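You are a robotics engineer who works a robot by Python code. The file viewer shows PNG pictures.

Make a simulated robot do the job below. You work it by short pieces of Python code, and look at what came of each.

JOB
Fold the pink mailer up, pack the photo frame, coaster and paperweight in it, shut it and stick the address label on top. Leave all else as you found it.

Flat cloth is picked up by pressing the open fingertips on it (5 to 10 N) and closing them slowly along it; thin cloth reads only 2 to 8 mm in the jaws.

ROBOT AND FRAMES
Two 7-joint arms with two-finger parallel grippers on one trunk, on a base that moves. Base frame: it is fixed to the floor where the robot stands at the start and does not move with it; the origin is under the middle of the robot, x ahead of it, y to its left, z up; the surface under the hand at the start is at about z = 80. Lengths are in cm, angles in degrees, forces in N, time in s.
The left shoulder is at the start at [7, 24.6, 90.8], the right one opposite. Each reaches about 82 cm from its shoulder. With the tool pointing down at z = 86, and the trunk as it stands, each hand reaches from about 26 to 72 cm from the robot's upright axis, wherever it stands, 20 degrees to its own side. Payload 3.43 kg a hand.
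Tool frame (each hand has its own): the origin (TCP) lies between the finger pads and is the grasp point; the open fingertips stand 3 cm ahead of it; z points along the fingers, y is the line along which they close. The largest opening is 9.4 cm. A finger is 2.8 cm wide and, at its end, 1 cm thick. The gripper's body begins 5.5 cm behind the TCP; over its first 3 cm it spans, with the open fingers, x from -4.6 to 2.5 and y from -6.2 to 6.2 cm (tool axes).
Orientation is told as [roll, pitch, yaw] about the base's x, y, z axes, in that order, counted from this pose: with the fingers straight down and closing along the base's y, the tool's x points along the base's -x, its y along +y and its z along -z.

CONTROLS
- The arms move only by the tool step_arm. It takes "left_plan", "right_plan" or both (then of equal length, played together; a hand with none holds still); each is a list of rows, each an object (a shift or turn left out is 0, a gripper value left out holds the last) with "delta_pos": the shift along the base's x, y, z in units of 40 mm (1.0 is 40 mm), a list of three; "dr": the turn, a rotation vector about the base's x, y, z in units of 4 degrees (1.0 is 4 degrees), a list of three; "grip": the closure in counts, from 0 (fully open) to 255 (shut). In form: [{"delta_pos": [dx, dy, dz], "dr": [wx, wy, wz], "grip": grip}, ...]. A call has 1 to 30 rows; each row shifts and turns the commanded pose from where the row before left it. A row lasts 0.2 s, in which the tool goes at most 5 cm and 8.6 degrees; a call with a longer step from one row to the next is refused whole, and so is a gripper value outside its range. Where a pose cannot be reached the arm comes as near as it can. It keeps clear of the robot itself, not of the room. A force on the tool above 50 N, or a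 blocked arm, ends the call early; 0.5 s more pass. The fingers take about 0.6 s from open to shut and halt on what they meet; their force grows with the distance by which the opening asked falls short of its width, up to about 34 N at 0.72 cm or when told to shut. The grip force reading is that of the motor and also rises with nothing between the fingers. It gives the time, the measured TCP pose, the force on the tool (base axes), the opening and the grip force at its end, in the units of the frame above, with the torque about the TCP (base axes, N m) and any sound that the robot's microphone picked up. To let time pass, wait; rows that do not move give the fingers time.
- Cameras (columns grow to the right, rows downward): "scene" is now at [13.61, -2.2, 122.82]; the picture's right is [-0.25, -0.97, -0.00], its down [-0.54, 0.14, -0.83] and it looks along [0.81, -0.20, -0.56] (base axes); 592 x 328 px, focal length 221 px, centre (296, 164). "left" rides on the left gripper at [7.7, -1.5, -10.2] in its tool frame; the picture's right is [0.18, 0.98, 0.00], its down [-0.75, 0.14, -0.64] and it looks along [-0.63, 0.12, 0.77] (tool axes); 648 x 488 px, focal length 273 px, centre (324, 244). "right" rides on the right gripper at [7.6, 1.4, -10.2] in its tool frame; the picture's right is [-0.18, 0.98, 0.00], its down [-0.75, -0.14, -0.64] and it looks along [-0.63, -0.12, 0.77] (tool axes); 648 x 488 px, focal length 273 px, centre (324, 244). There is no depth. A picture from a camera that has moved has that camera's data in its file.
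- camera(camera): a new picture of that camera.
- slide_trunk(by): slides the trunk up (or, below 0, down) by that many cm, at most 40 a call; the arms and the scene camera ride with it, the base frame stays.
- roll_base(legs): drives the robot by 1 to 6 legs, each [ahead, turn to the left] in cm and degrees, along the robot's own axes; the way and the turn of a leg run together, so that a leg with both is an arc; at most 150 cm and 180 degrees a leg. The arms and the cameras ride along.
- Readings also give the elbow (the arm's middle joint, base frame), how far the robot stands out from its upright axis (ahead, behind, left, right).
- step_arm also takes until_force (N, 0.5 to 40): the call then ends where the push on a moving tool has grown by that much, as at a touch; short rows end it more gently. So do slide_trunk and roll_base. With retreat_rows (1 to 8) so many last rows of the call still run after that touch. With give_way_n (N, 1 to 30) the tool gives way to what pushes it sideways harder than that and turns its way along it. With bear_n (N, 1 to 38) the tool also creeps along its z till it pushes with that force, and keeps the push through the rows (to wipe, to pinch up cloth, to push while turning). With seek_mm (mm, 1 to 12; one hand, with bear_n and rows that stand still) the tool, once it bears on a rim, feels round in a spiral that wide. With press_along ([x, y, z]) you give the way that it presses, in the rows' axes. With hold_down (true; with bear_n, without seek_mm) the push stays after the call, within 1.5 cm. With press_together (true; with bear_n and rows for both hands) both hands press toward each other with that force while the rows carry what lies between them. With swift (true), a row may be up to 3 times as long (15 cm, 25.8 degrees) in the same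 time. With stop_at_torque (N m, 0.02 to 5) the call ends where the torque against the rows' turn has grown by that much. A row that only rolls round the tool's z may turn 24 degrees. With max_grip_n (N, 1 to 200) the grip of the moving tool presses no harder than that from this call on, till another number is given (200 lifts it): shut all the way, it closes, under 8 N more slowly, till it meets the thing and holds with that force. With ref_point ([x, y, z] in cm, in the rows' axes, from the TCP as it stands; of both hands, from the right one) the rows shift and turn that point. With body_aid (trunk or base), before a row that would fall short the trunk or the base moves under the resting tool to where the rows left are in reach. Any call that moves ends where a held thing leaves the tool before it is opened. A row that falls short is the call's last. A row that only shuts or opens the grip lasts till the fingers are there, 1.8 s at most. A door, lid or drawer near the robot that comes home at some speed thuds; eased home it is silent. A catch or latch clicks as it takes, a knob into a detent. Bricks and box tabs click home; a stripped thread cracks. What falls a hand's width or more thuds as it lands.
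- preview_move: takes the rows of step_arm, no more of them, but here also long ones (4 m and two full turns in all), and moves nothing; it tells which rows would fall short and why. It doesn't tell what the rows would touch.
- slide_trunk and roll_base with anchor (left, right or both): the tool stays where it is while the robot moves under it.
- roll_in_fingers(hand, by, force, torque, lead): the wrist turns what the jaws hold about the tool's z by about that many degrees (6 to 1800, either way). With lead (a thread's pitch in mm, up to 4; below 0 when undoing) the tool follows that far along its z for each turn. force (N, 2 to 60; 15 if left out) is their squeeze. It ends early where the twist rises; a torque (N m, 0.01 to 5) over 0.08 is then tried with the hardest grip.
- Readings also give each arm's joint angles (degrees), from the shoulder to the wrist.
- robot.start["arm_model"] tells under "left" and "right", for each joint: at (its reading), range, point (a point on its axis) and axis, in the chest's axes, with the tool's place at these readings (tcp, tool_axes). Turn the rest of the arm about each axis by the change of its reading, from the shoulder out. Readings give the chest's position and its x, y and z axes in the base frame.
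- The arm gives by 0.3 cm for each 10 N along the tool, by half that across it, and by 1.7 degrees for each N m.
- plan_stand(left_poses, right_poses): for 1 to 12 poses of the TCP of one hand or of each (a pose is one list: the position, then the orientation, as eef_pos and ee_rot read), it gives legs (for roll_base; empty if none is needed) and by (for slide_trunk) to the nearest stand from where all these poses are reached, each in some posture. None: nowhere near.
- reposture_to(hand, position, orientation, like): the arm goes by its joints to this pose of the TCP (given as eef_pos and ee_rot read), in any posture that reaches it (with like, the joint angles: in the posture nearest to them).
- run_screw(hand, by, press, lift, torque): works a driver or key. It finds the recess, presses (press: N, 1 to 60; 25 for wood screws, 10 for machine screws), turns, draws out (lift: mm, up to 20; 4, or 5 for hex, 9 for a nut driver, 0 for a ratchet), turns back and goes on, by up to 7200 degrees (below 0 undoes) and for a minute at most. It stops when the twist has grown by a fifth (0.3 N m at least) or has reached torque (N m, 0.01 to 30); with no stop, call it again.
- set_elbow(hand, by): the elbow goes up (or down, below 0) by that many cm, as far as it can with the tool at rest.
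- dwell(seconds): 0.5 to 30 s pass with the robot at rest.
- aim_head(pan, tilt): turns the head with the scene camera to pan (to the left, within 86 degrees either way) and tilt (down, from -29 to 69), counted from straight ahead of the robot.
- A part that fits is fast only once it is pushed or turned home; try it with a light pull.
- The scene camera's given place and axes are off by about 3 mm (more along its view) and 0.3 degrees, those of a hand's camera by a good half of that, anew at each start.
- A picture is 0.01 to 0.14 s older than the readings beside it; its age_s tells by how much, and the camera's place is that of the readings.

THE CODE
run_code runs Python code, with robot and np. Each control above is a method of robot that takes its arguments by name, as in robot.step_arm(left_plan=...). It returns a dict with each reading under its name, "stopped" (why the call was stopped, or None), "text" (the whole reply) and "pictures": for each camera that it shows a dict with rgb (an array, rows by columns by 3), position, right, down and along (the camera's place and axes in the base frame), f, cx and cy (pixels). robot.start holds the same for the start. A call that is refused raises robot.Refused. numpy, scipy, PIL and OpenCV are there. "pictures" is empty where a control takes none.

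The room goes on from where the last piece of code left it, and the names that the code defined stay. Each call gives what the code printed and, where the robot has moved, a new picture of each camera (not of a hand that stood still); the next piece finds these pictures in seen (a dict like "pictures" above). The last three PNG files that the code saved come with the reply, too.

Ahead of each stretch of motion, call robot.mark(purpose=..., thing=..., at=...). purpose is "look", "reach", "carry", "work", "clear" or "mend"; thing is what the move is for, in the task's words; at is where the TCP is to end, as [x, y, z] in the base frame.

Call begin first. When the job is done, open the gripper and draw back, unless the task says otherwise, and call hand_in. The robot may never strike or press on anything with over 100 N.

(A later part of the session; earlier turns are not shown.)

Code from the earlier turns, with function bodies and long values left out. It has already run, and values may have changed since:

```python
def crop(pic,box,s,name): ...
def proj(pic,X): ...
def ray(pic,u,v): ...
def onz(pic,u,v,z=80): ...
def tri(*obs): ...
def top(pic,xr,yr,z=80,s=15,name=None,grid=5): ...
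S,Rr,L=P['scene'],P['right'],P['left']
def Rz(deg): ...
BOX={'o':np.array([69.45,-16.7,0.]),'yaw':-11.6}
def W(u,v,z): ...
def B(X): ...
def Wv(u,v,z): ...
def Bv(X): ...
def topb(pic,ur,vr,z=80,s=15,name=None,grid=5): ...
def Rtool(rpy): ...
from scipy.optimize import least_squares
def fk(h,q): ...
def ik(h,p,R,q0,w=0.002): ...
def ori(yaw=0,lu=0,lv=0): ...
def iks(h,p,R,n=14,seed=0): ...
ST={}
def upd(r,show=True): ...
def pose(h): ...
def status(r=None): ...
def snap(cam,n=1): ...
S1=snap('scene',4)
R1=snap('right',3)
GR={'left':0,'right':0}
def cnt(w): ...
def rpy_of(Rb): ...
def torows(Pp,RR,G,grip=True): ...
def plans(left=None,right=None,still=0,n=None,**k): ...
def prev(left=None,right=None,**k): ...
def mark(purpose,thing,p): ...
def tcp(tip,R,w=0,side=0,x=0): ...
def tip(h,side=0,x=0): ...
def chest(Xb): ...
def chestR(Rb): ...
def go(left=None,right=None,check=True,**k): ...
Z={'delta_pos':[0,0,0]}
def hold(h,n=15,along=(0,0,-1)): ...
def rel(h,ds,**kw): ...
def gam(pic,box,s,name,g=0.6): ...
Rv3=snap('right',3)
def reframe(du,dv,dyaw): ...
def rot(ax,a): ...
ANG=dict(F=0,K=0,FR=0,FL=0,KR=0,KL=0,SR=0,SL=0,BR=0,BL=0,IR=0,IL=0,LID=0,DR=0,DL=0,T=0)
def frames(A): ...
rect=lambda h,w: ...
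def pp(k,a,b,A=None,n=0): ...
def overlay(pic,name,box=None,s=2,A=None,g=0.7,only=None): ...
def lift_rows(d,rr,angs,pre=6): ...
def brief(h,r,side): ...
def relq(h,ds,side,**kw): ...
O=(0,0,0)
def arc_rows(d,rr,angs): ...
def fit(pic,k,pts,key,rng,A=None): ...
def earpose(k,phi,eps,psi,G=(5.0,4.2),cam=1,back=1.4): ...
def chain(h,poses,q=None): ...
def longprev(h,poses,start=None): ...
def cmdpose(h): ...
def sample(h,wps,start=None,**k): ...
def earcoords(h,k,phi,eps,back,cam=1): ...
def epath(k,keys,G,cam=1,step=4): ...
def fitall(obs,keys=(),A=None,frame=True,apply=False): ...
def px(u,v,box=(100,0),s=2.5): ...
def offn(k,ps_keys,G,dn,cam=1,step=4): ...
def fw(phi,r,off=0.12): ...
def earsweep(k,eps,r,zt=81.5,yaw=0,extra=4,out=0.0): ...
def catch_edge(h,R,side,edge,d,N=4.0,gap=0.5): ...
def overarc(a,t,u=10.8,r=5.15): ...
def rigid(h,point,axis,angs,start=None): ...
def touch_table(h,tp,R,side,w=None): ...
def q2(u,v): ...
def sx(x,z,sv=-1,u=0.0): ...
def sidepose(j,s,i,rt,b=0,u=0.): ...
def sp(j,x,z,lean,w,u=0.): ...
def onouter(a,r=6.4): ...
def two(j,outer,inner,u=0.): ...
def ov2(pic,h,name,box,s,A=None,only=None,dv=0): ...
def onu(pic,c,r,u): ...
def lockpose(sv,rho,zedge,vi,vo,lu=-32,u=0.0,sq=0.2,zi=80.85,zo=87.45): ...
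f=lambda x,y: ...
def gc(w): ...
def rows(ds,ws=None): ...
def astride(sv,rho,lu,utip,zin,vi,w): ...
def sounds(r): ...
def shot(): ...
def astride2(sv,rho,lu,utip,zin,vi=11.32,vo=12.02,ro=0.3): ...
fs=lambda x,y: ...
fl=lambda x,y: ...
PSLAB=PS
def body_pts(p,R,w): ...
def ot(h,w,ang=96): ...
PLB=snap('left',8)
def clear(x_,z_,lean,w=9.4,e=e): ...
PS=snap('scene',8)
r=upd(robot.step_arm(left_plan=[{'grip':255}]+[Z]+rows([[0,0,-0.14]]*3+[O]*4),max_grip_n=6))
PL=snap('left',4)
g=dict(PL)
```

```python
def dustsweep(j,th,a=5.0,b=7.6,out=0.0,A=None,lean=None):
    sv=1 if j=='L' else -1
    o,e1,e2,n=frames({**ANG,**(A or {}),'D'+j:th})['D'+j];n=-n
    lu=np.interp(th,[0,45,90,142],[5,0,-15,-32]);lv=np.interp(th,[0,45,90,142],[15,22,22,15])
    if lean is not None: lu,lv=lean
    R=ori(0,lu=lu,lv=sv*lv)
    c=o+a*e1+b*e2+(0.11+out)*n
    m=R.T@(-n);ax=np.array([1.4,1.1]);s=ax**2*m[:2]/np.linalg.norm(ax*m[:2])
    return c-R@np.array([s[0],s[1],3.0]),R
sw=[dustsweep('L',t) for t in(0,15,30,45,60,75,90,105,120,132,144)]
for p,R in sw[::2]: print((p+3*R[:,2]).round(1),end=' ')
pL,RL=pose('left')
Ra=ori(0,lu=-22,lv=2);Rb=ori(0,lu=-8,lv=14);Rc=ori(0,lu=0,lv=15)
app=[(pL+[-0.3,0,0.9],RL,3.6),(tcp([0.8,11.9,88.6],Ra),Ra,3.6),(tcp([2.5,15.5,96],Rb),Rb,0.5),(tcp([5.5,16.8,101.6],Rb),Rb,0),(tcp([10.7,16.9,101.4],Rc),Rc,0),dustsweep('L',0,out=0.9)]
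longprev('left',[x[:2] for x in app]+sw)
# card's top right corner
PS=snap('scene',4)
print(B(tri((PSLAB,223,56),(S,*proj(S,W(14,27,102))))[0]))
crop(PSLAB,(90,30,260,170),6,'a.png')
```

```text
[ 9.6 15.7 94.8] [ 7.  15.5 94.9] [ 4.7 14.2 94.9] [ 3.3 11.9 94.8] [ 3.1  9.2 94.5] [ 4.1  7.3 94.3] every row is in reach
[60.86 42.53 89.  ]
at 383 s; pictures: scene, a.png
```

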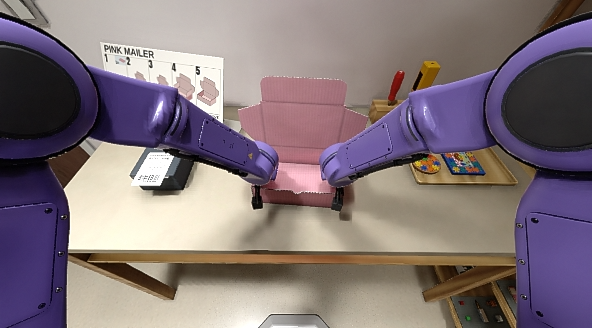

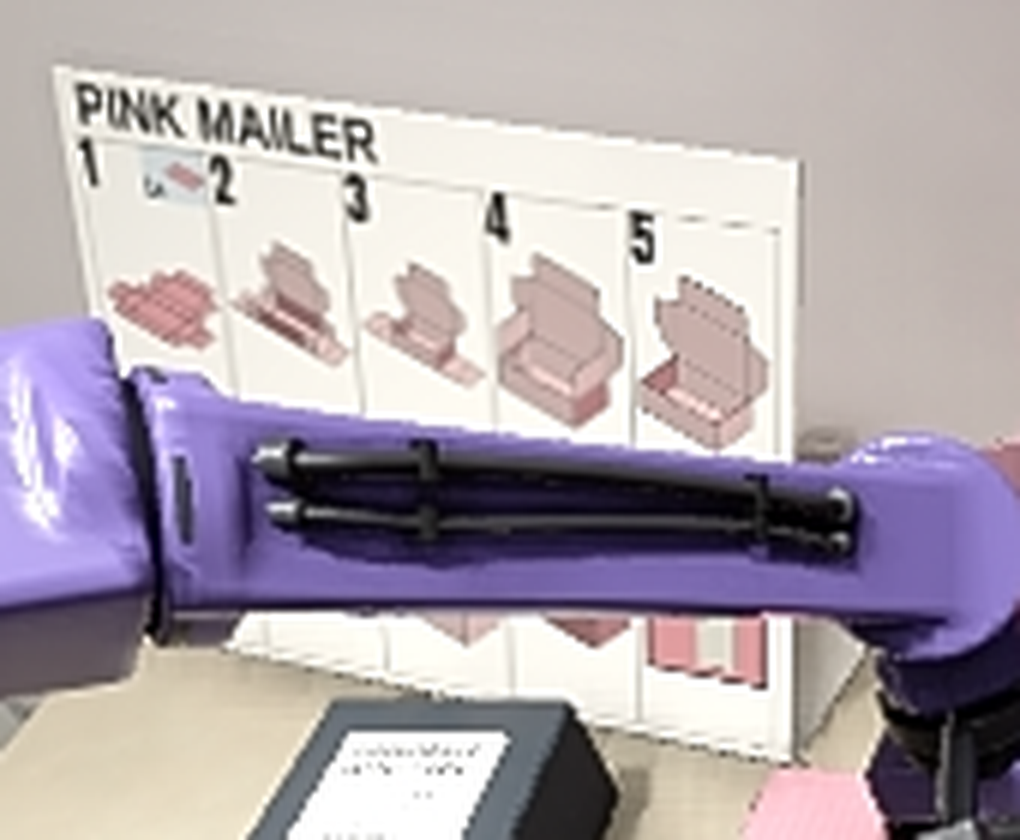

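```python
c0=onz(PSLAB,90+793/6,30+757/6,80);c1=onz(PSLAB,90+228/6,30+650/6,80)
e=(c1-c0)/np.linalg.norm(c1-c0);dd=ray(PSLAB,90+799/6,30+160/6)
ct=PSLAB['position']+dd*((c0-PSLAB['position'])@e)/(dd@e)
c0,c1,ct=B(c0),B(c1),B(ct);print(c0,c1,ct)
print('from the left camera',B(onz(PLB,378,210,80)))
CARD=(c0,c1,ct)
def hand_pts(p,R,w=0):
    P_=[]
    for z,xs,ys in [(-5.5,(2.6,-4.7),6.4),(-8,(3.0,-4.7),6.4),(-10.5,(3.0,-4.7),6.2),(-13,(3.0,-4.7),6.0)]:
        P_+=[p+R@np.array([x,y,z]) for x in np.linspace(*xs,4) for y in np.linspace(-ys,ys,7)]
    for z in(-15,-17,-19,-21,-24): P_+=[p+R@np.array([5.2*np.cos(a),5.2*np.sin(a),z]) for a in np.arange(0,6.28,0.4)]
    P_+=[p+R@np.array([x,s*(w/2+1.9),z]) for x in(-1.4,1.4) for s in(-1,1) for z in(-4,-2,0)]+[p+R@np.array([x,s*(w/2+1.0),3]) for x in(-1.4,1.4) for s in(-1,1)]
    return np.array(P_)
def carddist(Q):
    c0,c1,ct=CARD;e=(c1-c0)/np.linalg.norm(c1-c0);h=np.linalg.norm(ct-c0);f=(ct-c0)/h
    a=np.clip((Q-c0)@e,0,35);b=np.clip((Q-c0)@f,0,h)
    return np.linalg.norm(Q-(c0+a[:,None]*e+b[:,None]*f),axis=1).min()
print([round(carddist(hand_pts(x[0],x[1])),1) for x in app+sw[:5]])
```

```text
[ 8.74 26.63 80.  ] [14.8  62.81 80.  ] [ 24.06  24.06 105.95]
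from the left camera [ 8.27 26.36 80.  ]
[np.float64(15.0), np.float64(16.5), np.float64(14.2), np.float64(14.4), np.float64(8.5), np.float64(4.6), np.float64(5.4), np.float64(6.6), np.float64(7.8), np.float64(8.9), np.float64(10.6)]
at 383 s; pictures: none, as the robot has not moved
```

```python
mark('reach','mailer: left dust flap',app[-1][0])
r=upd(robot.step_arm(left_plan=[{'grip':cnt(3.6),'delta_pos':[0,0,0.9/4]}],max_grip_n=200),False);GR['left']=cnt(3.6)
r=go(left=app[:-1],v=3.0,w=6,smooth=0.35)
PL=snap('left',3);PS=snap('scene',4)
overlay(PL,'a.png',(0,0,648,330),1.9,only=['DL','LID','T','SL','IL','F'])
print(tip('left'))
```

```text
t 386.3 stopped: None
  left p [ 10.78  17.63 104.25] z [ 0.01 -0.25 -0.97] x [-1.   -0.   -0.01] F [ 0.2 -0.7 -0.2] w 0.01 g 26.9 q [124, 15, 48, 48, 2, -105, 50]
  right p [  2.14 -11.35  84.34] z [ 0.57 -0.13 -0.81] x [-0.82 -0.15 -0.56] F [-1.4 -1.6 24.2] w 2.15 g 20.1 q [145, -8, 22, 115, -83, -31, 110]
  > left joints allow a turn about the tool's z of: [270.0, -140.0]
  > stops so far: 1, the hardest at 63 N
[ 10.82  16.88 101.35]
at 386 s; pictures: scene, left, a.png
```

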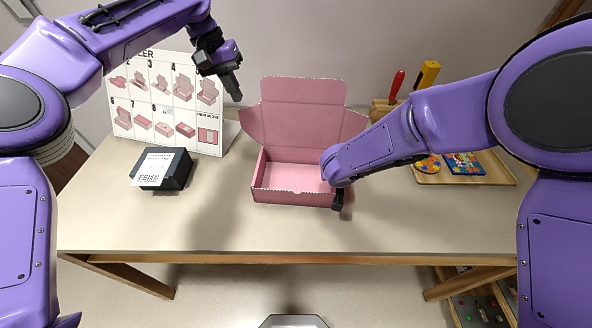

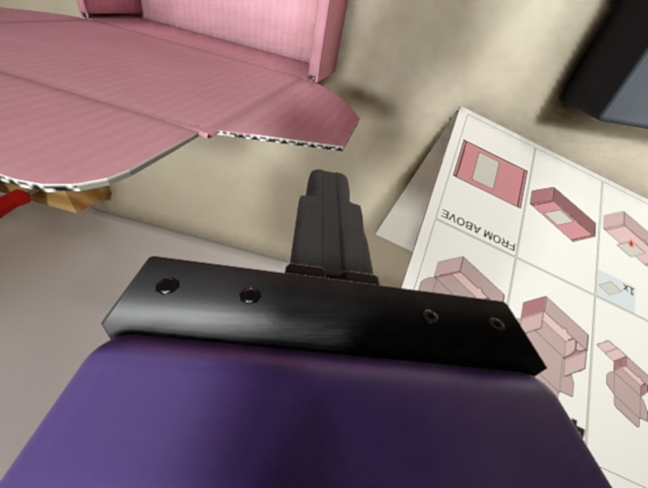

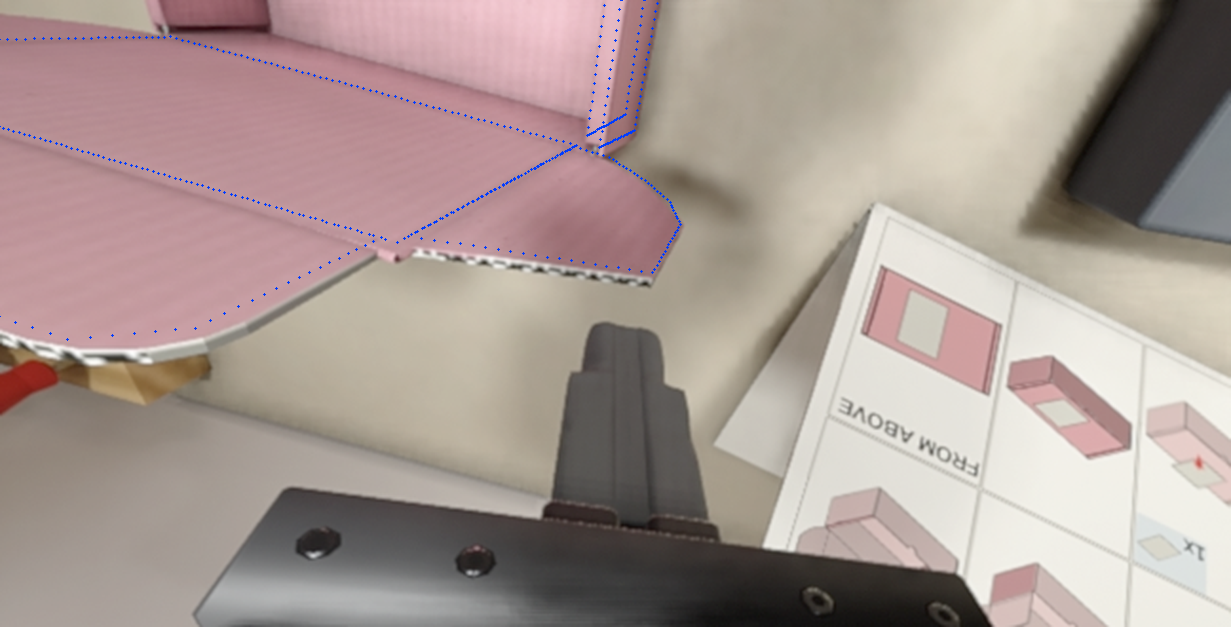

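```python
CARDPIC2=snap('left',10)
ANG.update(K=87.5)
sw=[dustsweep('L',0,out=0.8)]+[dustsweep('L',t) for t in(5,15,30,45,60,75,90,105,120,132,142)]
mark('work','mailer: left dust flap',sw[-1][0])
r=go(left=sw,v=1.5,w=5,until_force=12)
print(tip('left'))
PL=snap('left',3);PS=snap('scene',6)
overlay(PL,'a.png',(0,0,648,330),1.9,A={'DL':142},only=['DL','LID','K','SL'])
overlay(PS,'b.png',(215,50,390,215),5.5,A={'DL':142},only=['DL','LID','T','K','DR'])
```

```text
t 395.1 stopped: None
  left p [ 2.55  8.27 96.79] z [ 0.52 -0.25 -0.82] x [-0.85 -0.08 -0.52] F [-0.6  1.3  0.8] w 0.01 g 26.5 q [148, 20, 35, 110, -54, -31, 69]
  right p [  2.29 -11.41  84.21] z [ 0.57 -0.13 -0.81] x [-0.82 -0.15 -0.56] F [-1.1 -1.  26. ] w 2.14 g 19.1 q [145, -8, 22, 115, -84, -31, 111]
  > left joints allow a turn about the tool's z of: [260.0, -190.0]
  > stops so far: 1, the hardest at 63 N
[ 4.12  7.52 94.34]
at 395 s; pictures: scene, left, a.png, b.png
```

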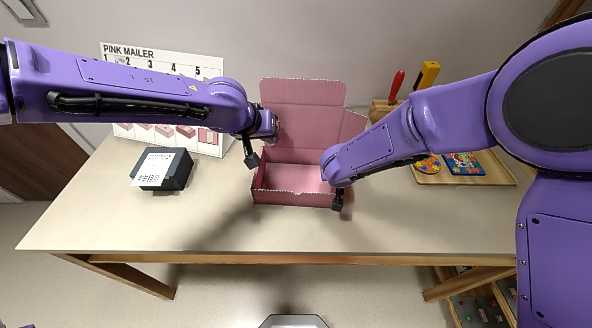

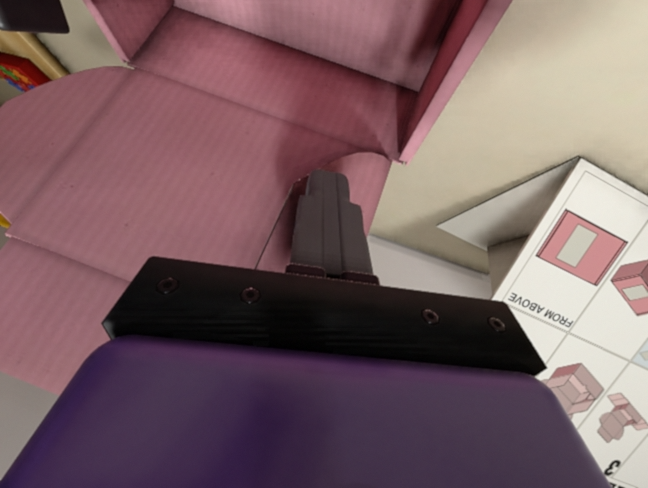

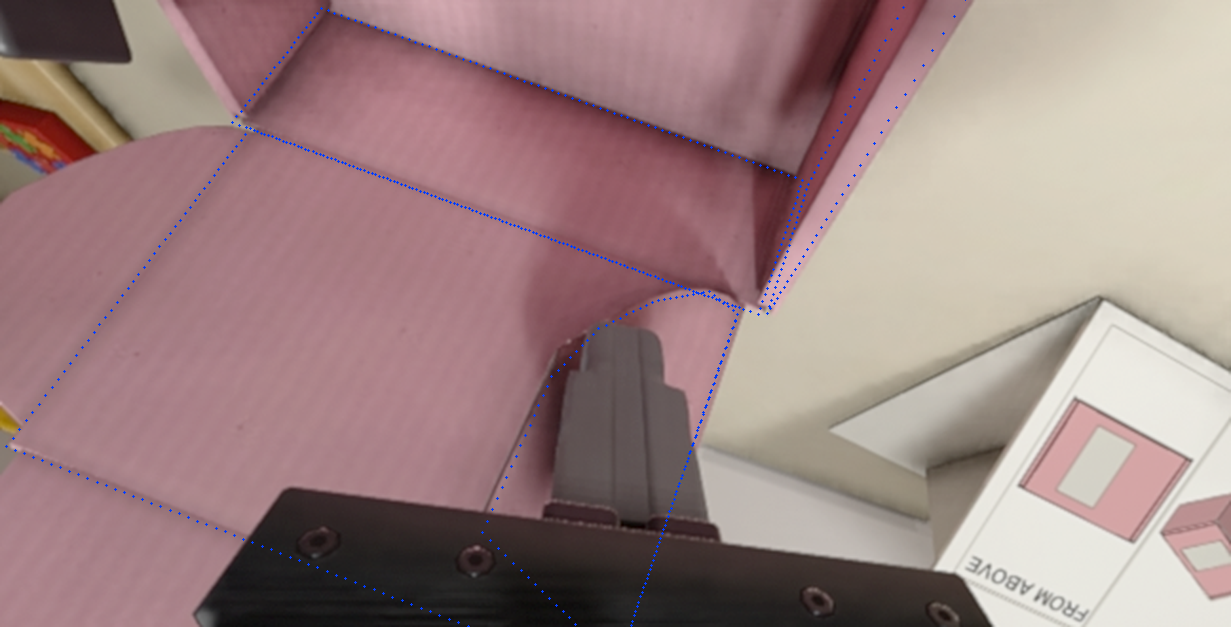

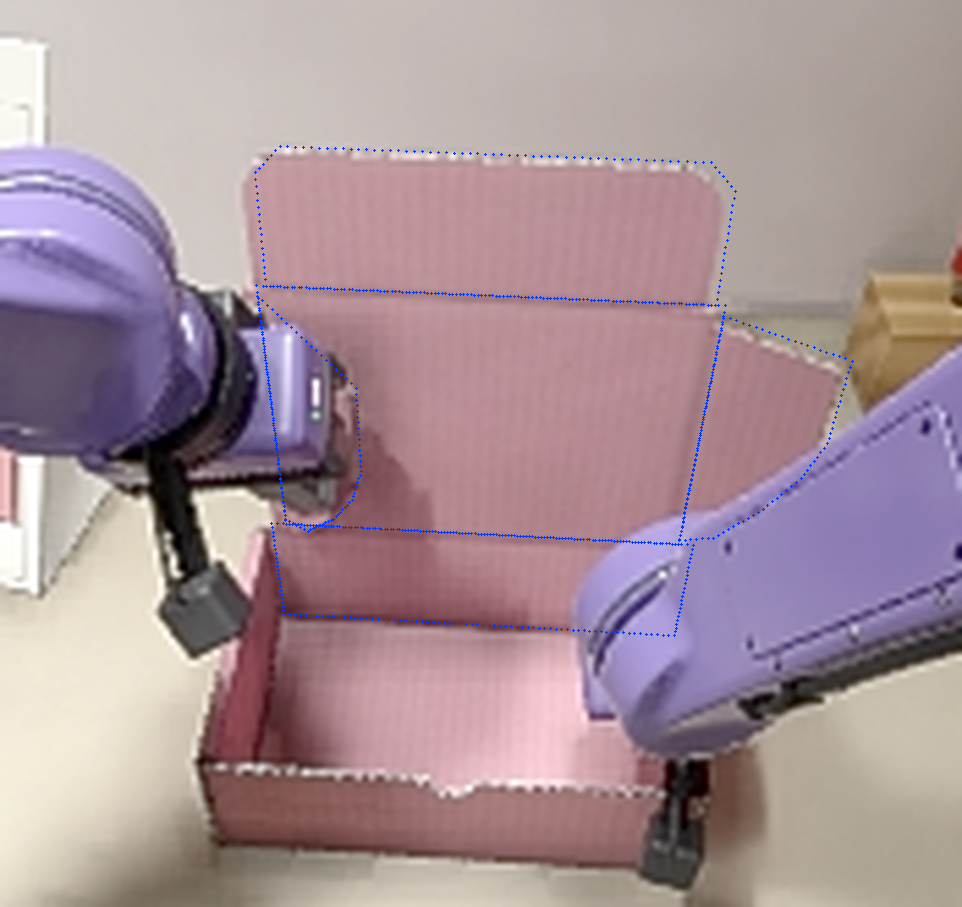

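```python
r=upd(robot.dwell(seconds=15),False)
Rp=ori(0,lu=-15,lv=22)
lw=[dustsweep('L',120),dustsweep('L',98),dustsweep('L',80,out=0.3),(tcp([1.0,17.5,94.5],Rp),Rp)]
mark('clear','mailer: left dust flap',lw[-1][0])
r=go(left=lw,v=2.0,w=6,smooth=0.3,show=False)
pR,RR_=pose('right')
r=upd(robot.step_arm(right_plan=[{'grip':cnt(3.6),'delta_pos':[0,0,0.9/4]}],max_grip_n=200),False);GR['right']=cnt(3.6)
Ra=ori(0,lu=-24,lv=2);Rb=ori(1,lu=-12);Rc=ori(2,lu=-5)
rw=[(pR+[-0.3,0,1.0],RR_,3.6),(tcp([1.2,-11.6,89.3],Ra),Ra,3.6),(tcp([0.5,-22,91.5],Rb),Rb,5),(tcp([3.0,-40,90.5],Rc),Rc,9.41),(tcp([5.0,-48.5,88.5],Rc),Rc,9.41)]
mark('reach','photo frame',rw[-1][0])
r=go(right=rw,v=3.5,w=6,smooth=0.35)
PR=snap('right',10);PS=snap('scene',8);PL=snap('left',3)
crop(PR,(130,60,530,300),2.8,'a.png')
overlay(PS,'b.png',(215,50,390,215),5.5,A={'DL':86},only=['DL','LID','T','K','DR','F','SR','SL'])
```

```text
t 417.4 stopped: None
  left p [ 0.54 18.59 97.02] z [ 0.25 -0.36 -0.9 ] x [-0.97 -0.05 -0.25] F [-0.2 -0.9  0.7] w 0.01 g 26.0 q [142, 45, 40, 105, -32, -60, 48]
  right p [  4.7  -48.44  91.5 ] z [ 0.09  0.   -1.  ] x [-0.99 -0.03 -0.09] F [ 0.1 -0.1 -0.7] w 9.17 g 0.1 q [149, 57, 14, 83, -35, -82, 28]
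  > right joints allow a turn about the tool's z of: [200.0, -210.0]
  > stops so far: 1, the hardest at 63 N
at 417 s; pictures: scene, right, left, a.png, b.png
```

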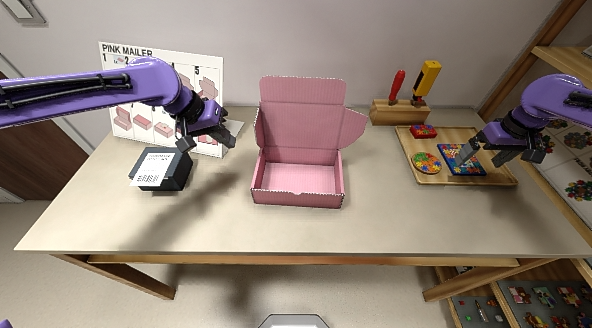

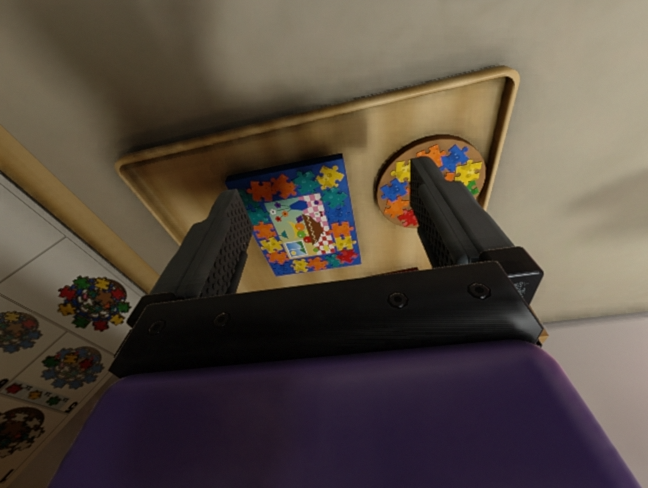

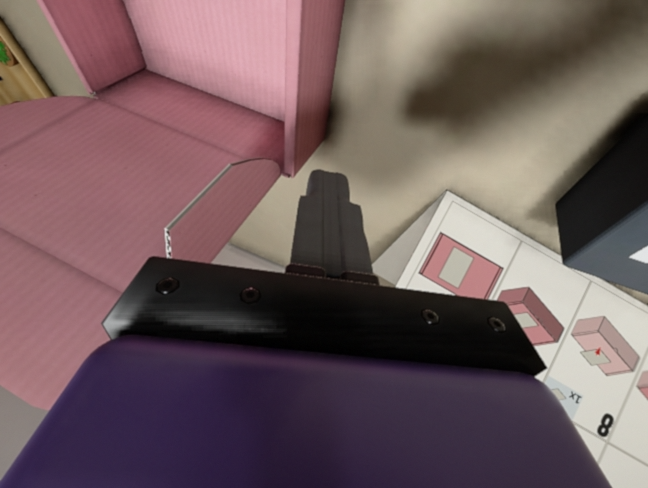

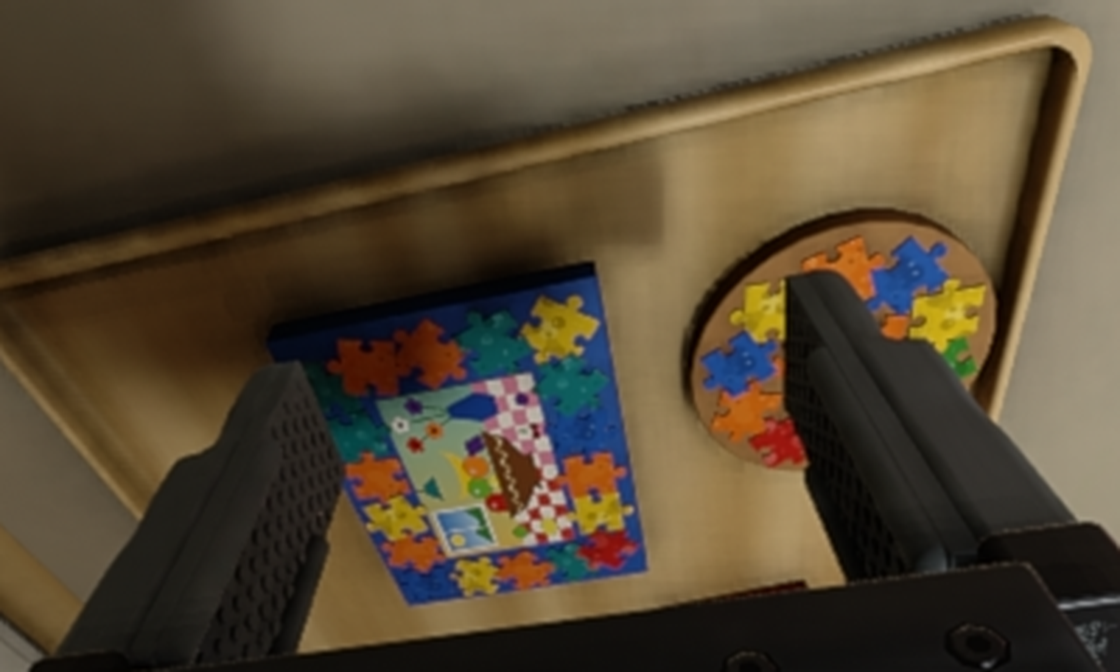

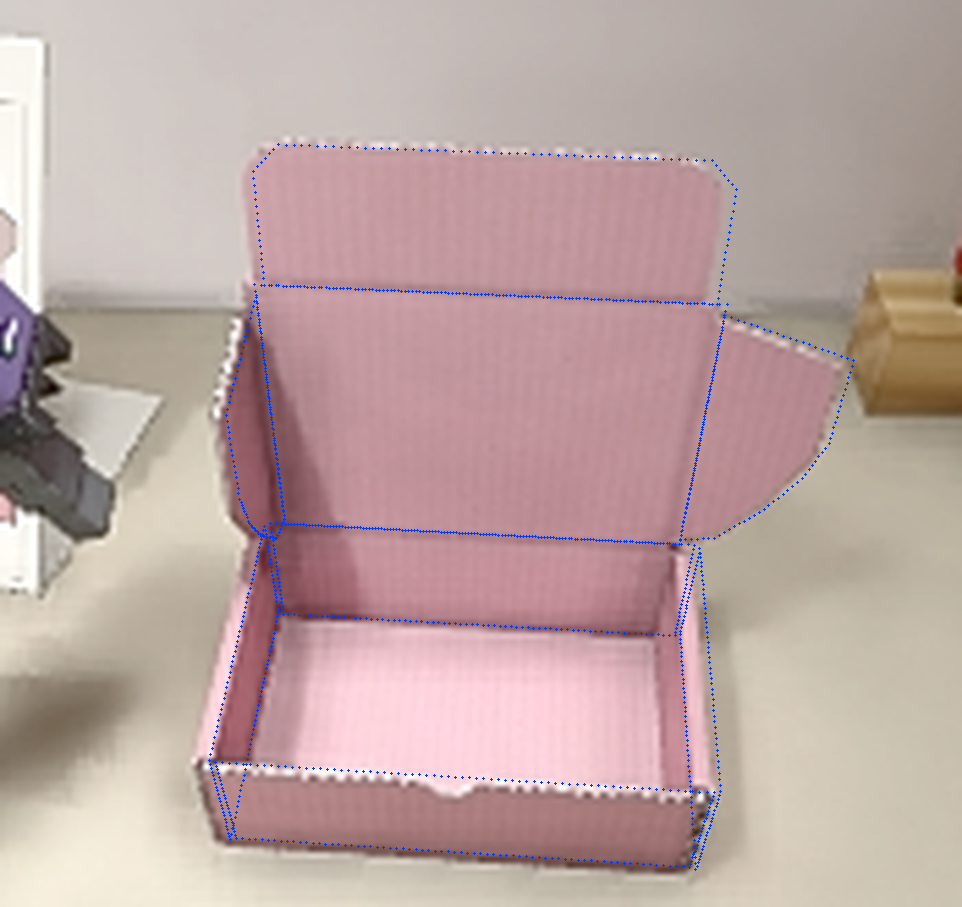

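```python
PRT=PR;PST=PS
g=dict(PR);g['rgb']=(255*np.clip(PR['rgb']/200.,0,1)**0.55).astype(np.uint8)
crop(g,(215,135,385,290),6,'a.png')
g=dict(R1);g['rgb']=(255*np.clip(R1['rgb']/200.,0,1)**0.6).astype(np.uint8)
crop(g,(235,135,365,250),8,'b.png')
g=dict(PS);g['rgb']=(255*np.clip(PS['rgb']/230.,0,1)**0.7).astype(np.uint8)
crop(g,(385,115,525,195),8,'c.png')
```

```text
at 417 s; pictures: a.png, b.png, c.png
```

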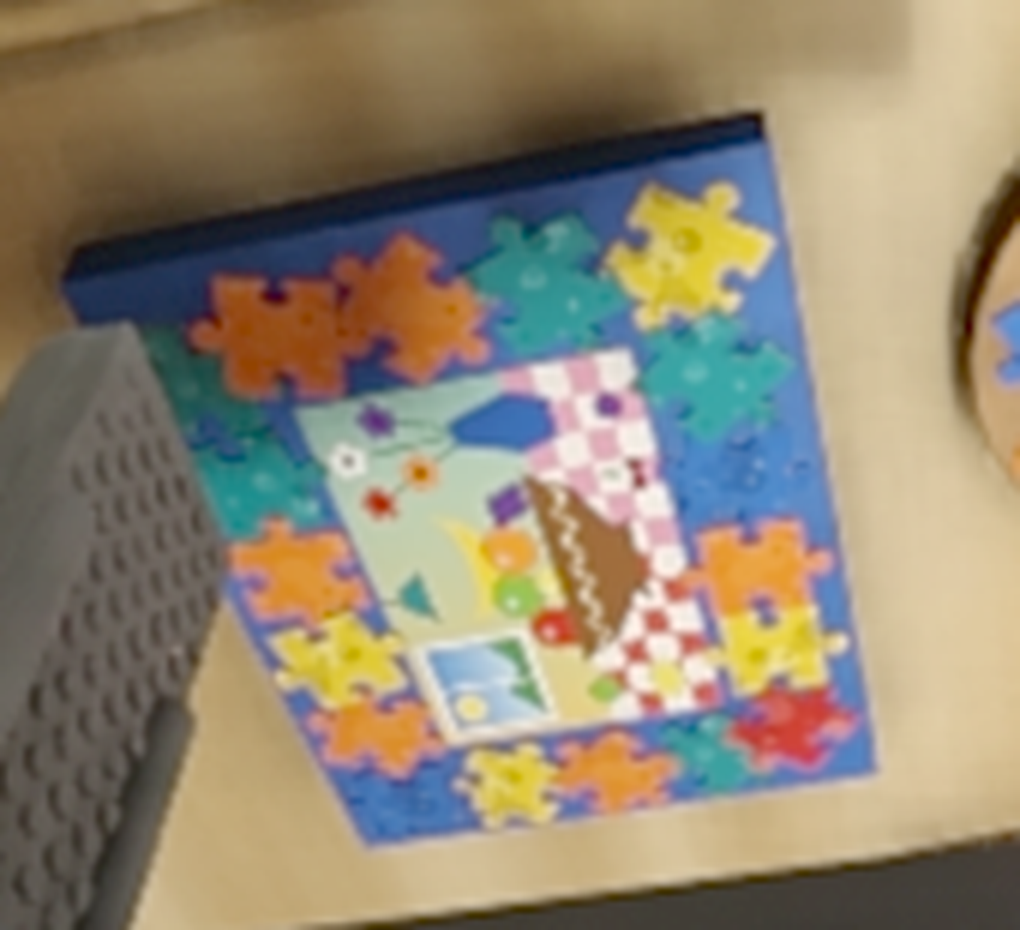

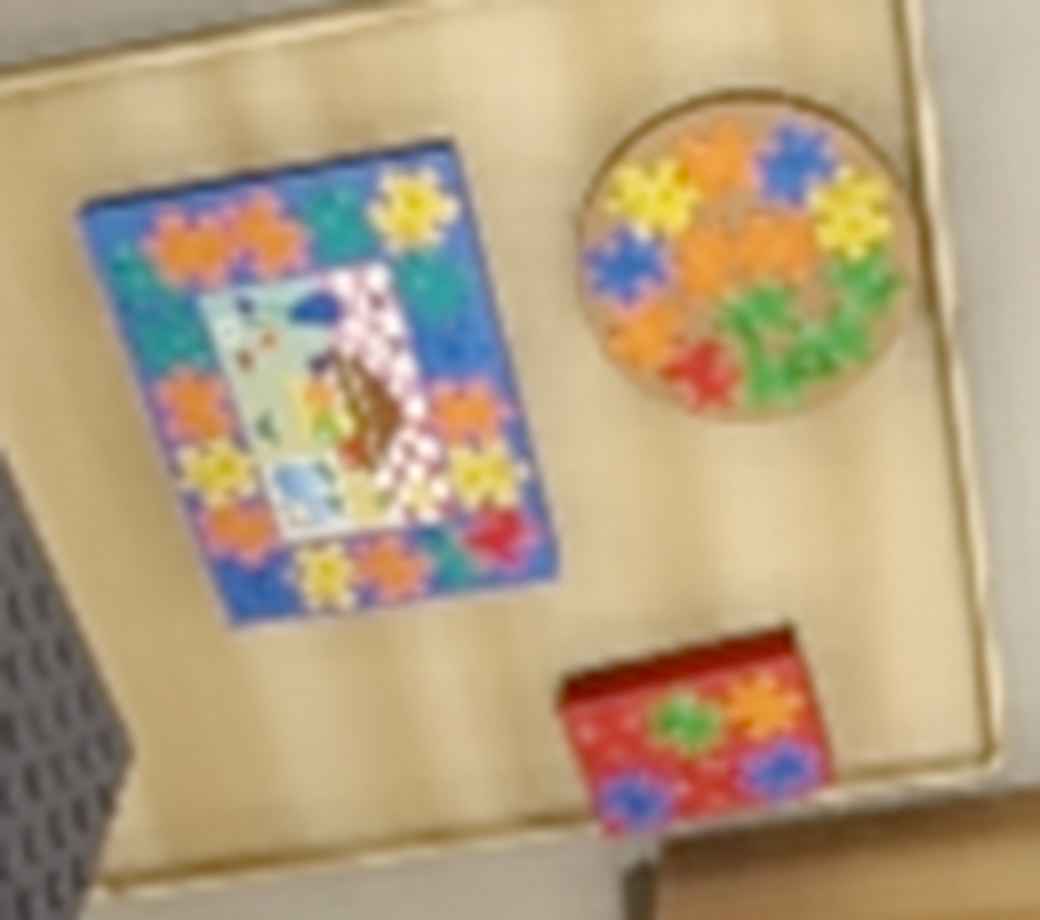

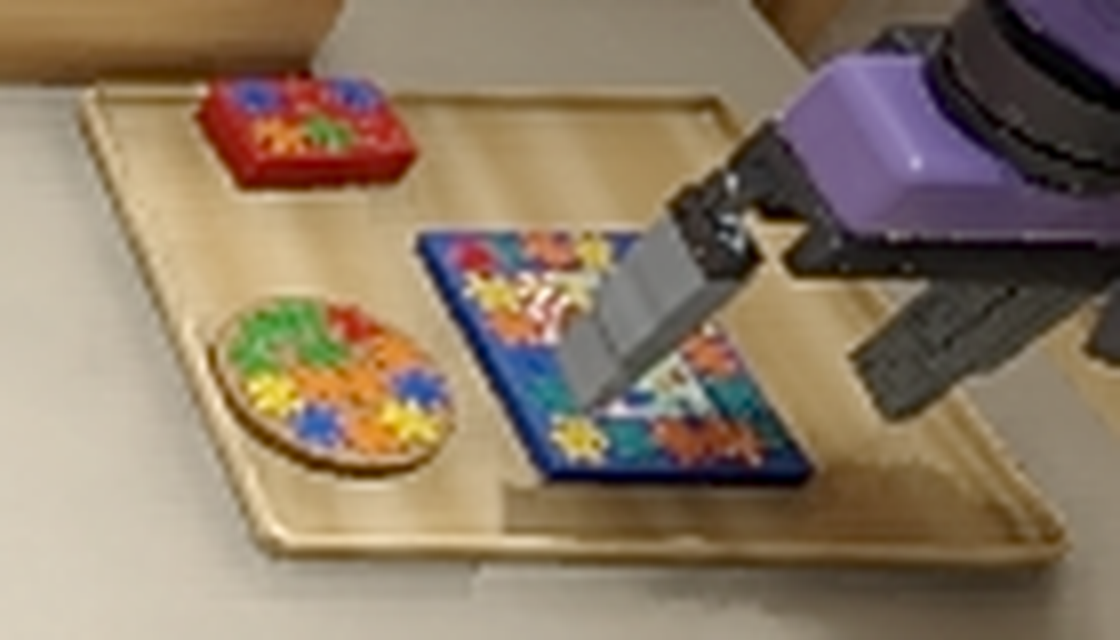

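```python
fa=lambda x,y:(PRT,215+x/6,135+y/6);fb=lambda x,y:(R1,235+x/8,135+y/8);fc=lambda x,y:(PST,385+x/8,115+y/8)
FRM={}
for n,obs in [('NL',[fa(766,139),fb(458,150),fc(553,465)]),('NR',[fa(62,283),fb(76,216),fc(815,468)]),('FL',[fa(876,770),fb(558,578),fc(420,233)]),('FR',[fa(366,848),fb(228,628)]),
   ('photo NL',[fa(632,348),fb(388,262)]),('photo FR',[fa(446,748),fb(283,538)]),('NL bottom',[fa(763,112),fb(455,140),fc(550,481)])]:
    X,res=tri(*obs);FRM[n]=B(X);X2,_=tri(*obs[:2]);print(n,B(X),res,B(X2))
for z in(81.3,81.6,81.9):
    c=[B(onz(*fa(*q),z)) for q in[(766,139),(62,283),(366,848),(876,770)]]
    print(z,[np.round(np.linalg.norm(c[i]-c[(i+1)%4]),2) for i in range(4)],np.mean(c,0),np.degrees(np.arctan2(*(c[3]-c[0])[1::-1])))
# thickness from the near face
top=onz(*fa(766,139),81.6);d_=ray(*fa(763,112));t_=np.linalg.norm((top-PRT['position'])[:2])/np.linalg.norm(d_[:2]);print('bottom z',(PRT['position']+t_*d_)[2])
for n,obs in [('pw NL top',[fb(800,655),fc(245,152)]),('pw NR top',[fb(558,706),fc(415,150)]),('pw FL top',[fb(835,787),fc(205,82)]),('pw FR top',[fb(608,838),fc(372,78)]),('pw NL bot',[fb(792,625),fc(243,188)])]:
    X,res=tri(*obs);print(n,B(X),res)
ff=lambda x,y:(PRT,130+x/2.8,60+y/2.8)
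for n,obs in [('rim NL',[ff(1070,35),fc(268,537),(R1,589/1.7,214/1.7)]),('coaster blue',[ff(912,273),fb(793,165),fc(318,427)]),('coaster blue2',[ff(740,362),fb(627,268),fc(418,388)])]:
    X,res=tri(*obs);print(n,B(X),res)
```

```text
NL [  6.89 -47.13  80.71] [array([-0. , -2.3]), array([-0.7, -0.1]), array([-0.4, -0.7])] [  7.05 -47.09  80.62]
NR [  7.61 -57.38  80.53] [array([-0.3, -2.3]), array([-0.5,  0.1]), array([-0.3, -0.6])] [  7.12 -56.84  81.79]
FL [ 19.67 -46.43  80.91] [array([-0.6, -3. ]), array([ 0. , -0.3]), array([ 0.2, -1.2])] [ 19.36 -46.39  81.58]
FR [ 19.83 -56.16  81.78] [array([-0.1,  0. ]), array([0., 0.])] [ 19.83 -56.16  81.78]
photo NL [  9.2  -49.24  81.97] [array([ 1. , -0.7]), array([-0.4,  0.3])] [  9.2  -49.24  81.97]
photo FR [ 16.76 -53.76  82.25] [array([ 0.4, -0.1]), array([-0.2,  0.1])] [ 16.76 -53.76  82.25]
NL bottom [  6.76 -47.22  80.1 ] [array([-1.2, -2.8]), array([-0.5, -0.6]), array([-0.7, -1.1])] [  6.84 -47.12  80.35]
81.3 [np.float64(9.93), np.float64(13.03), np.float64(9.98), np.float64(12.97)] [ 13.57 -51.75  81.3 ] 3.301061087877283
81.6 [np.float64(9.78), np.float64(12.83), np.float64(9.83), np.float64(12.77)] [ 13.31 -51.69  81.6 ] 3.3010610878772804
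81.9 [np.float64(9.63), np.float64(12.64), np.float64(9.68), np.float64(12.57)] [ 13.04 -51.62  81.9 ] 3.301061087877305
bottom z 80.8751604404907
pw NL top [ 22.89 -39.61  81.57] [array([0.2, 0.4]), array([0.2, 0.2])]
pw NR top [ 23.68 -47.08  81.67] [array([-0.2, -0.2]), array([-0.1, -0.2])]
pw FL top [ 27.74 -39.02  81.63] [array([-0.1, -0.1]), array([-0. , -0.1])]
pw FR top [ 28.26 -46.33  82.17] [array([-0.7, -0.9]), array([-0.4, -0.7])]
pw NL bot [ 22.56 -39.92  80.04] [array([-0.4, -0.5]), array([-0.2, -0.4])]
rim NL [  2.79 -35.52  80.37] [array([-2.3, -1.3]), array([ 0.1, -0.5]), array([ 0.8, -0.3])]
coaster blue [  7.96 -38.46  81.15] [array([-2. , -2.4]), array([ 0.3, -0.7]), array([-0.1, -1.1])]
coaster blue2 [ 10.33 -43.1   81.03] [array([-1.2, -2. ]), array([ 0.1, -0.4]), array([-0.2, -0.9])]
at 417 s; pictures: none, as the robot has not moved
```

```python
print('elbows',B(ST['left_elbow']),B(ST['right_elbow']),'axis',B([*ST['robot x, y, heading'][:2],0]),ST['robot x, y, heading'][2]-BOX['yaw'],ST['stands out'])
crop(S,(0,0,592,328),2,'a.png');crop(S1,(0,0,592,328),2,'b.png')
crop(Rr,(0,0,648,488),1.7,'c.png')
ff=lambda x,y:(PRT,130+x/2.8,60+y/2.8)
pts=np.array([B(onz(*ff(x,y),81.05))[:2] for x,y in[(693,385),(700,340),(730,288),(780,245),(860,222),(930,235),(980,275),(995,320),(990,365),(720,440),(760,463),(795,470)]])
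f=least_squares(lambda x:np.linalg.norm(pts-x[:2],axis=1)-x[2],[10,-40,4.5]);print('coaster',f.x,f.fun.round(2))
for x,y in[(1060,50),(1010,280),(993,420)]: print('rim foot',B(onz(*ff(x,y),80.45)))
for x,y in[(700,135),(300,222)]: print('near rim',B(onz(*ff(x,y),81.0)))
```

```text
elbows [-32.34  42.7  121.09] [-29.82 -49.39 117.95] axis [-51.47  -2.32   0.  ] 4.384776349047506 [56.5, 27.2, 51.7, 56.7]
coaster [ 11.04 -39.93   4.55] [-0.02  0.01  0.09  0.16  0.   -0.2  -0.17 -0.    0.28 -0.07 -0.06 -0.01]
rim foot [  3.16 -35.52  80.45]
rim foot [  9.31 -35.02  80.45]
rim foot [ 14.77 -34.11  80.45]
near rim [  3.58 -44.19  81.  ]
near rim [  4.16 -54.85  81.  ]
at 417 s; pictures: a.png, b.png, c.png
```

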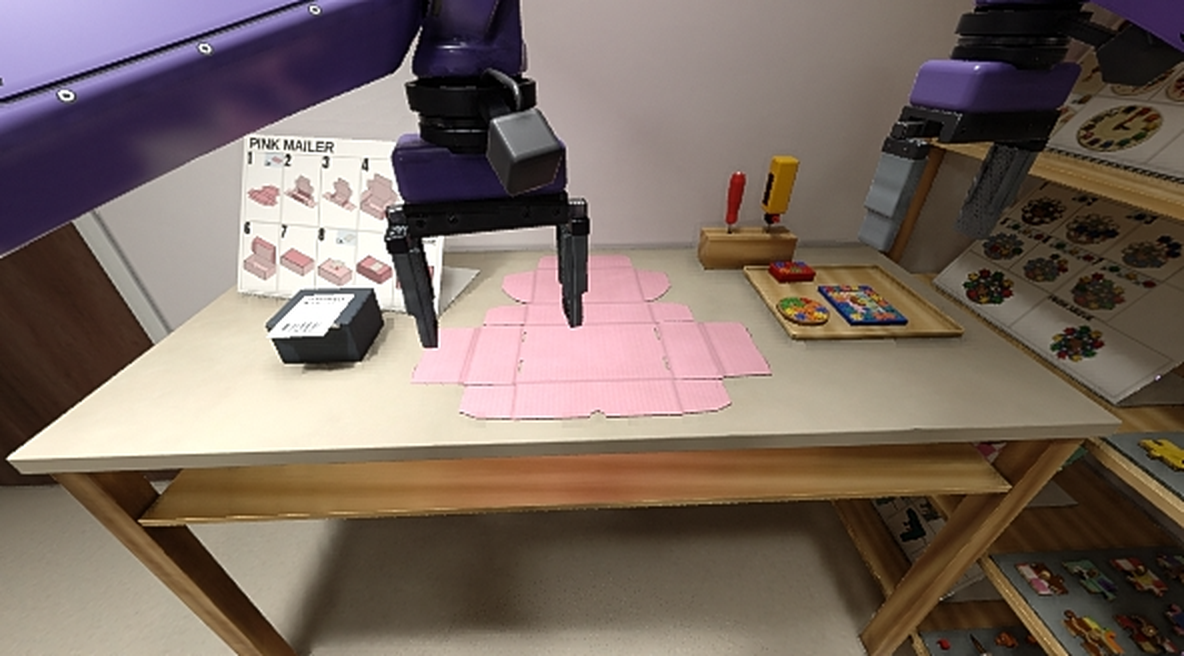

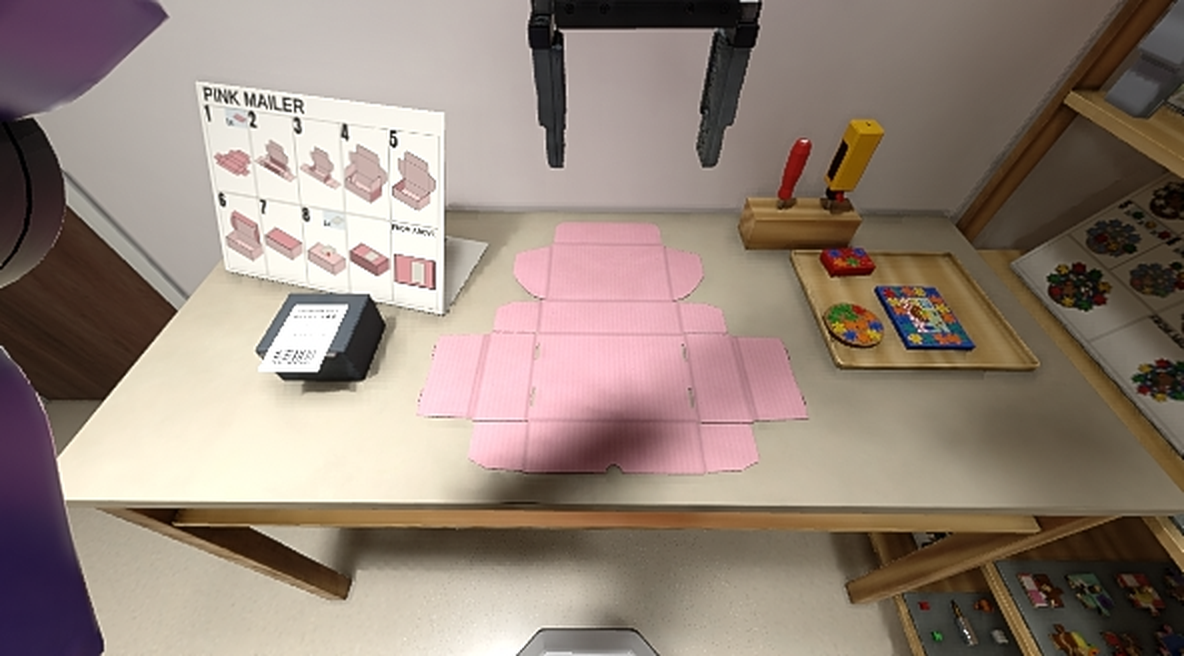

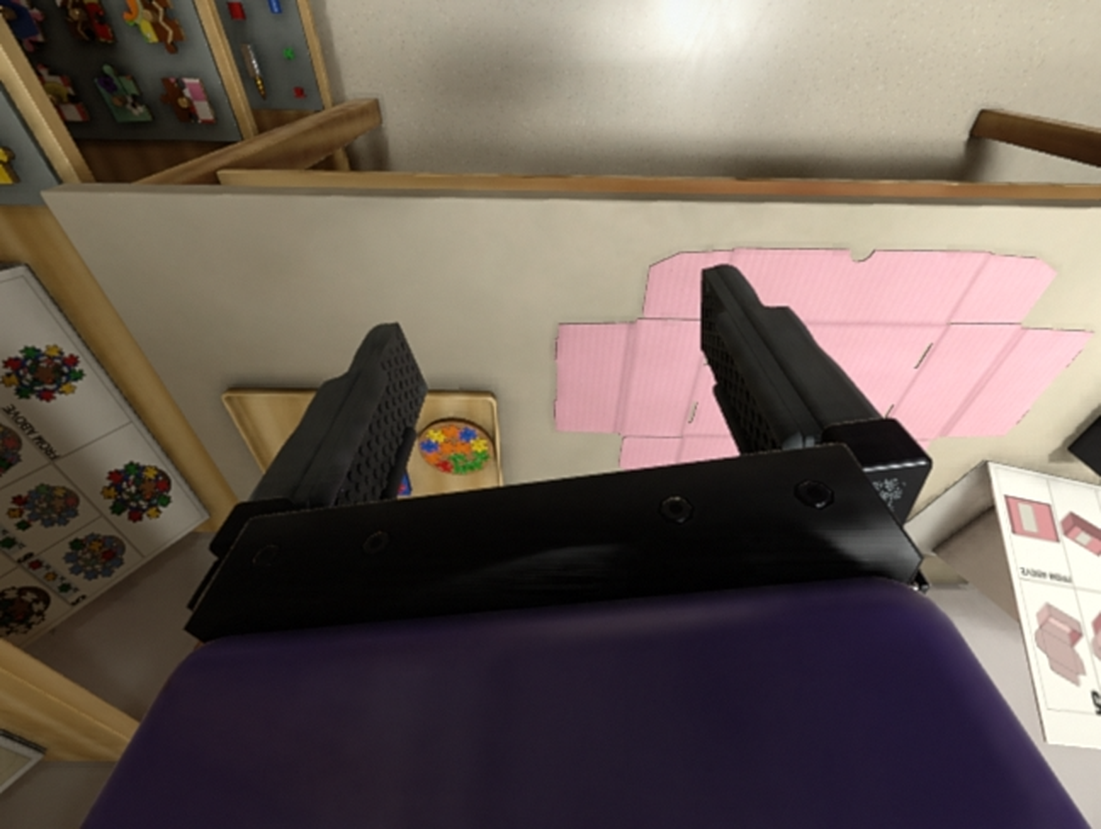

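```python
g=dict(Rv3);g['rgb']=(255*np.clip(Rv3['rgb']/200.,0,1)**0.45).astype(np.uint8);crop(g,(400,0,648,280),3.6,'a.png')
print(B(Rv3['position']),Bv(Rv3['along']))
h=lambda P_,x,y:(P_,x/2,y/2)
for n,obs in [('shelf upper front corner',[h(S,932,143),h(S1,1070,92)]),('post at table',[h(S,893,255),h(S1,957,217)])]:
    X,res=tri(*obs);print(n,B(X),res)
print('table corner',B(onz(*h(S,1118,422),80)),B(onz(*h(S,8,460),80)),'far',B(onz(*h(S1,950,213),80)))
print('legs',B(onz(*h(S1,855,603),0)),B(onz(*h(S1,345,598),0)))
print('shelf foot',B(onz(*h(S1,870,535),0)),B(onz(*h(S1,925,655),0)))
print('base front',[B(onz(*h(S1,x,628),z)) for x in(540,635) for z in(20,30)])
print(robot.start['arm_model']['right'])
```

```text
[-10.41 -18.17  96.45] [ 0.09  0.64 -0.76]
shelf upper front corner [ 44.88 -75.27 103.05] [array([ 1.2, -0.7]), array([-1.9,  0.8])]
post at table [ 55.61 -83.    71.15] [array([-2. ,  0.6]), array([ 2.6, -0.4])]
table corner [-16.11 -71.42  80.  ] [-25.04  68.36  80.  ] far [ 43.41 -69.6   80.  ]
legs [-14.33 -68.53   0.  ] [-22.82  64.76   0.  ]
shelf foot [  3.03 -77.96   0.  ] [-24.3  -82.25   0.  ]
base front [array([-27.56,  10.59,  20.  ]), array([-28.52,   9.54,  30.  ]), array([-26.08,  -9.83,  20.  ]), array([-27.18,  -9.1 ,  30.  ])]
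{'at': [169.6, -4.17, -33.61, 69.13, 57.4, -131.41, 17.57], 'range': [[-66.0, 170.0], [-23.0, 147.0], [-147.0, 147.0], [2.0, 144.0], [-164.0, 164.0], [-164.0, 164.0], [-172.0, 172.0]], 'point': [[6.99, -17.7, 0.01], [6.99, -24.62, 0.01], [8.55, -23.98, 8.53], [14.65, -24.15, 28.09], [23.23, -28.6, 33.56], [42.25, -39.74, 39.15], [42.25, -39.75, 33.65]], 'axis': [[0.0, -1.0, 0.0001], [0.9836, 0.0, -0.1804], [0.1799, 0.0729, 0.981], [0.5335, 0.8306, -0.1595], [0.8363, -0.4899, 0.2461], [0.2616, -0.8256, -0.4999], [0.0002, -0.0003, -1.0]], 'slides': [False, False, False, False, False, False, False], 'tcp': [42.25, -39.75, 20.15], 'tool_axes': [[-1.0, 0.0, -0.0002], [0.0, 1.0, -0.0002], [0.0002, -0.0003, -1.0]]}
at 417 s; pictures: a.png
```

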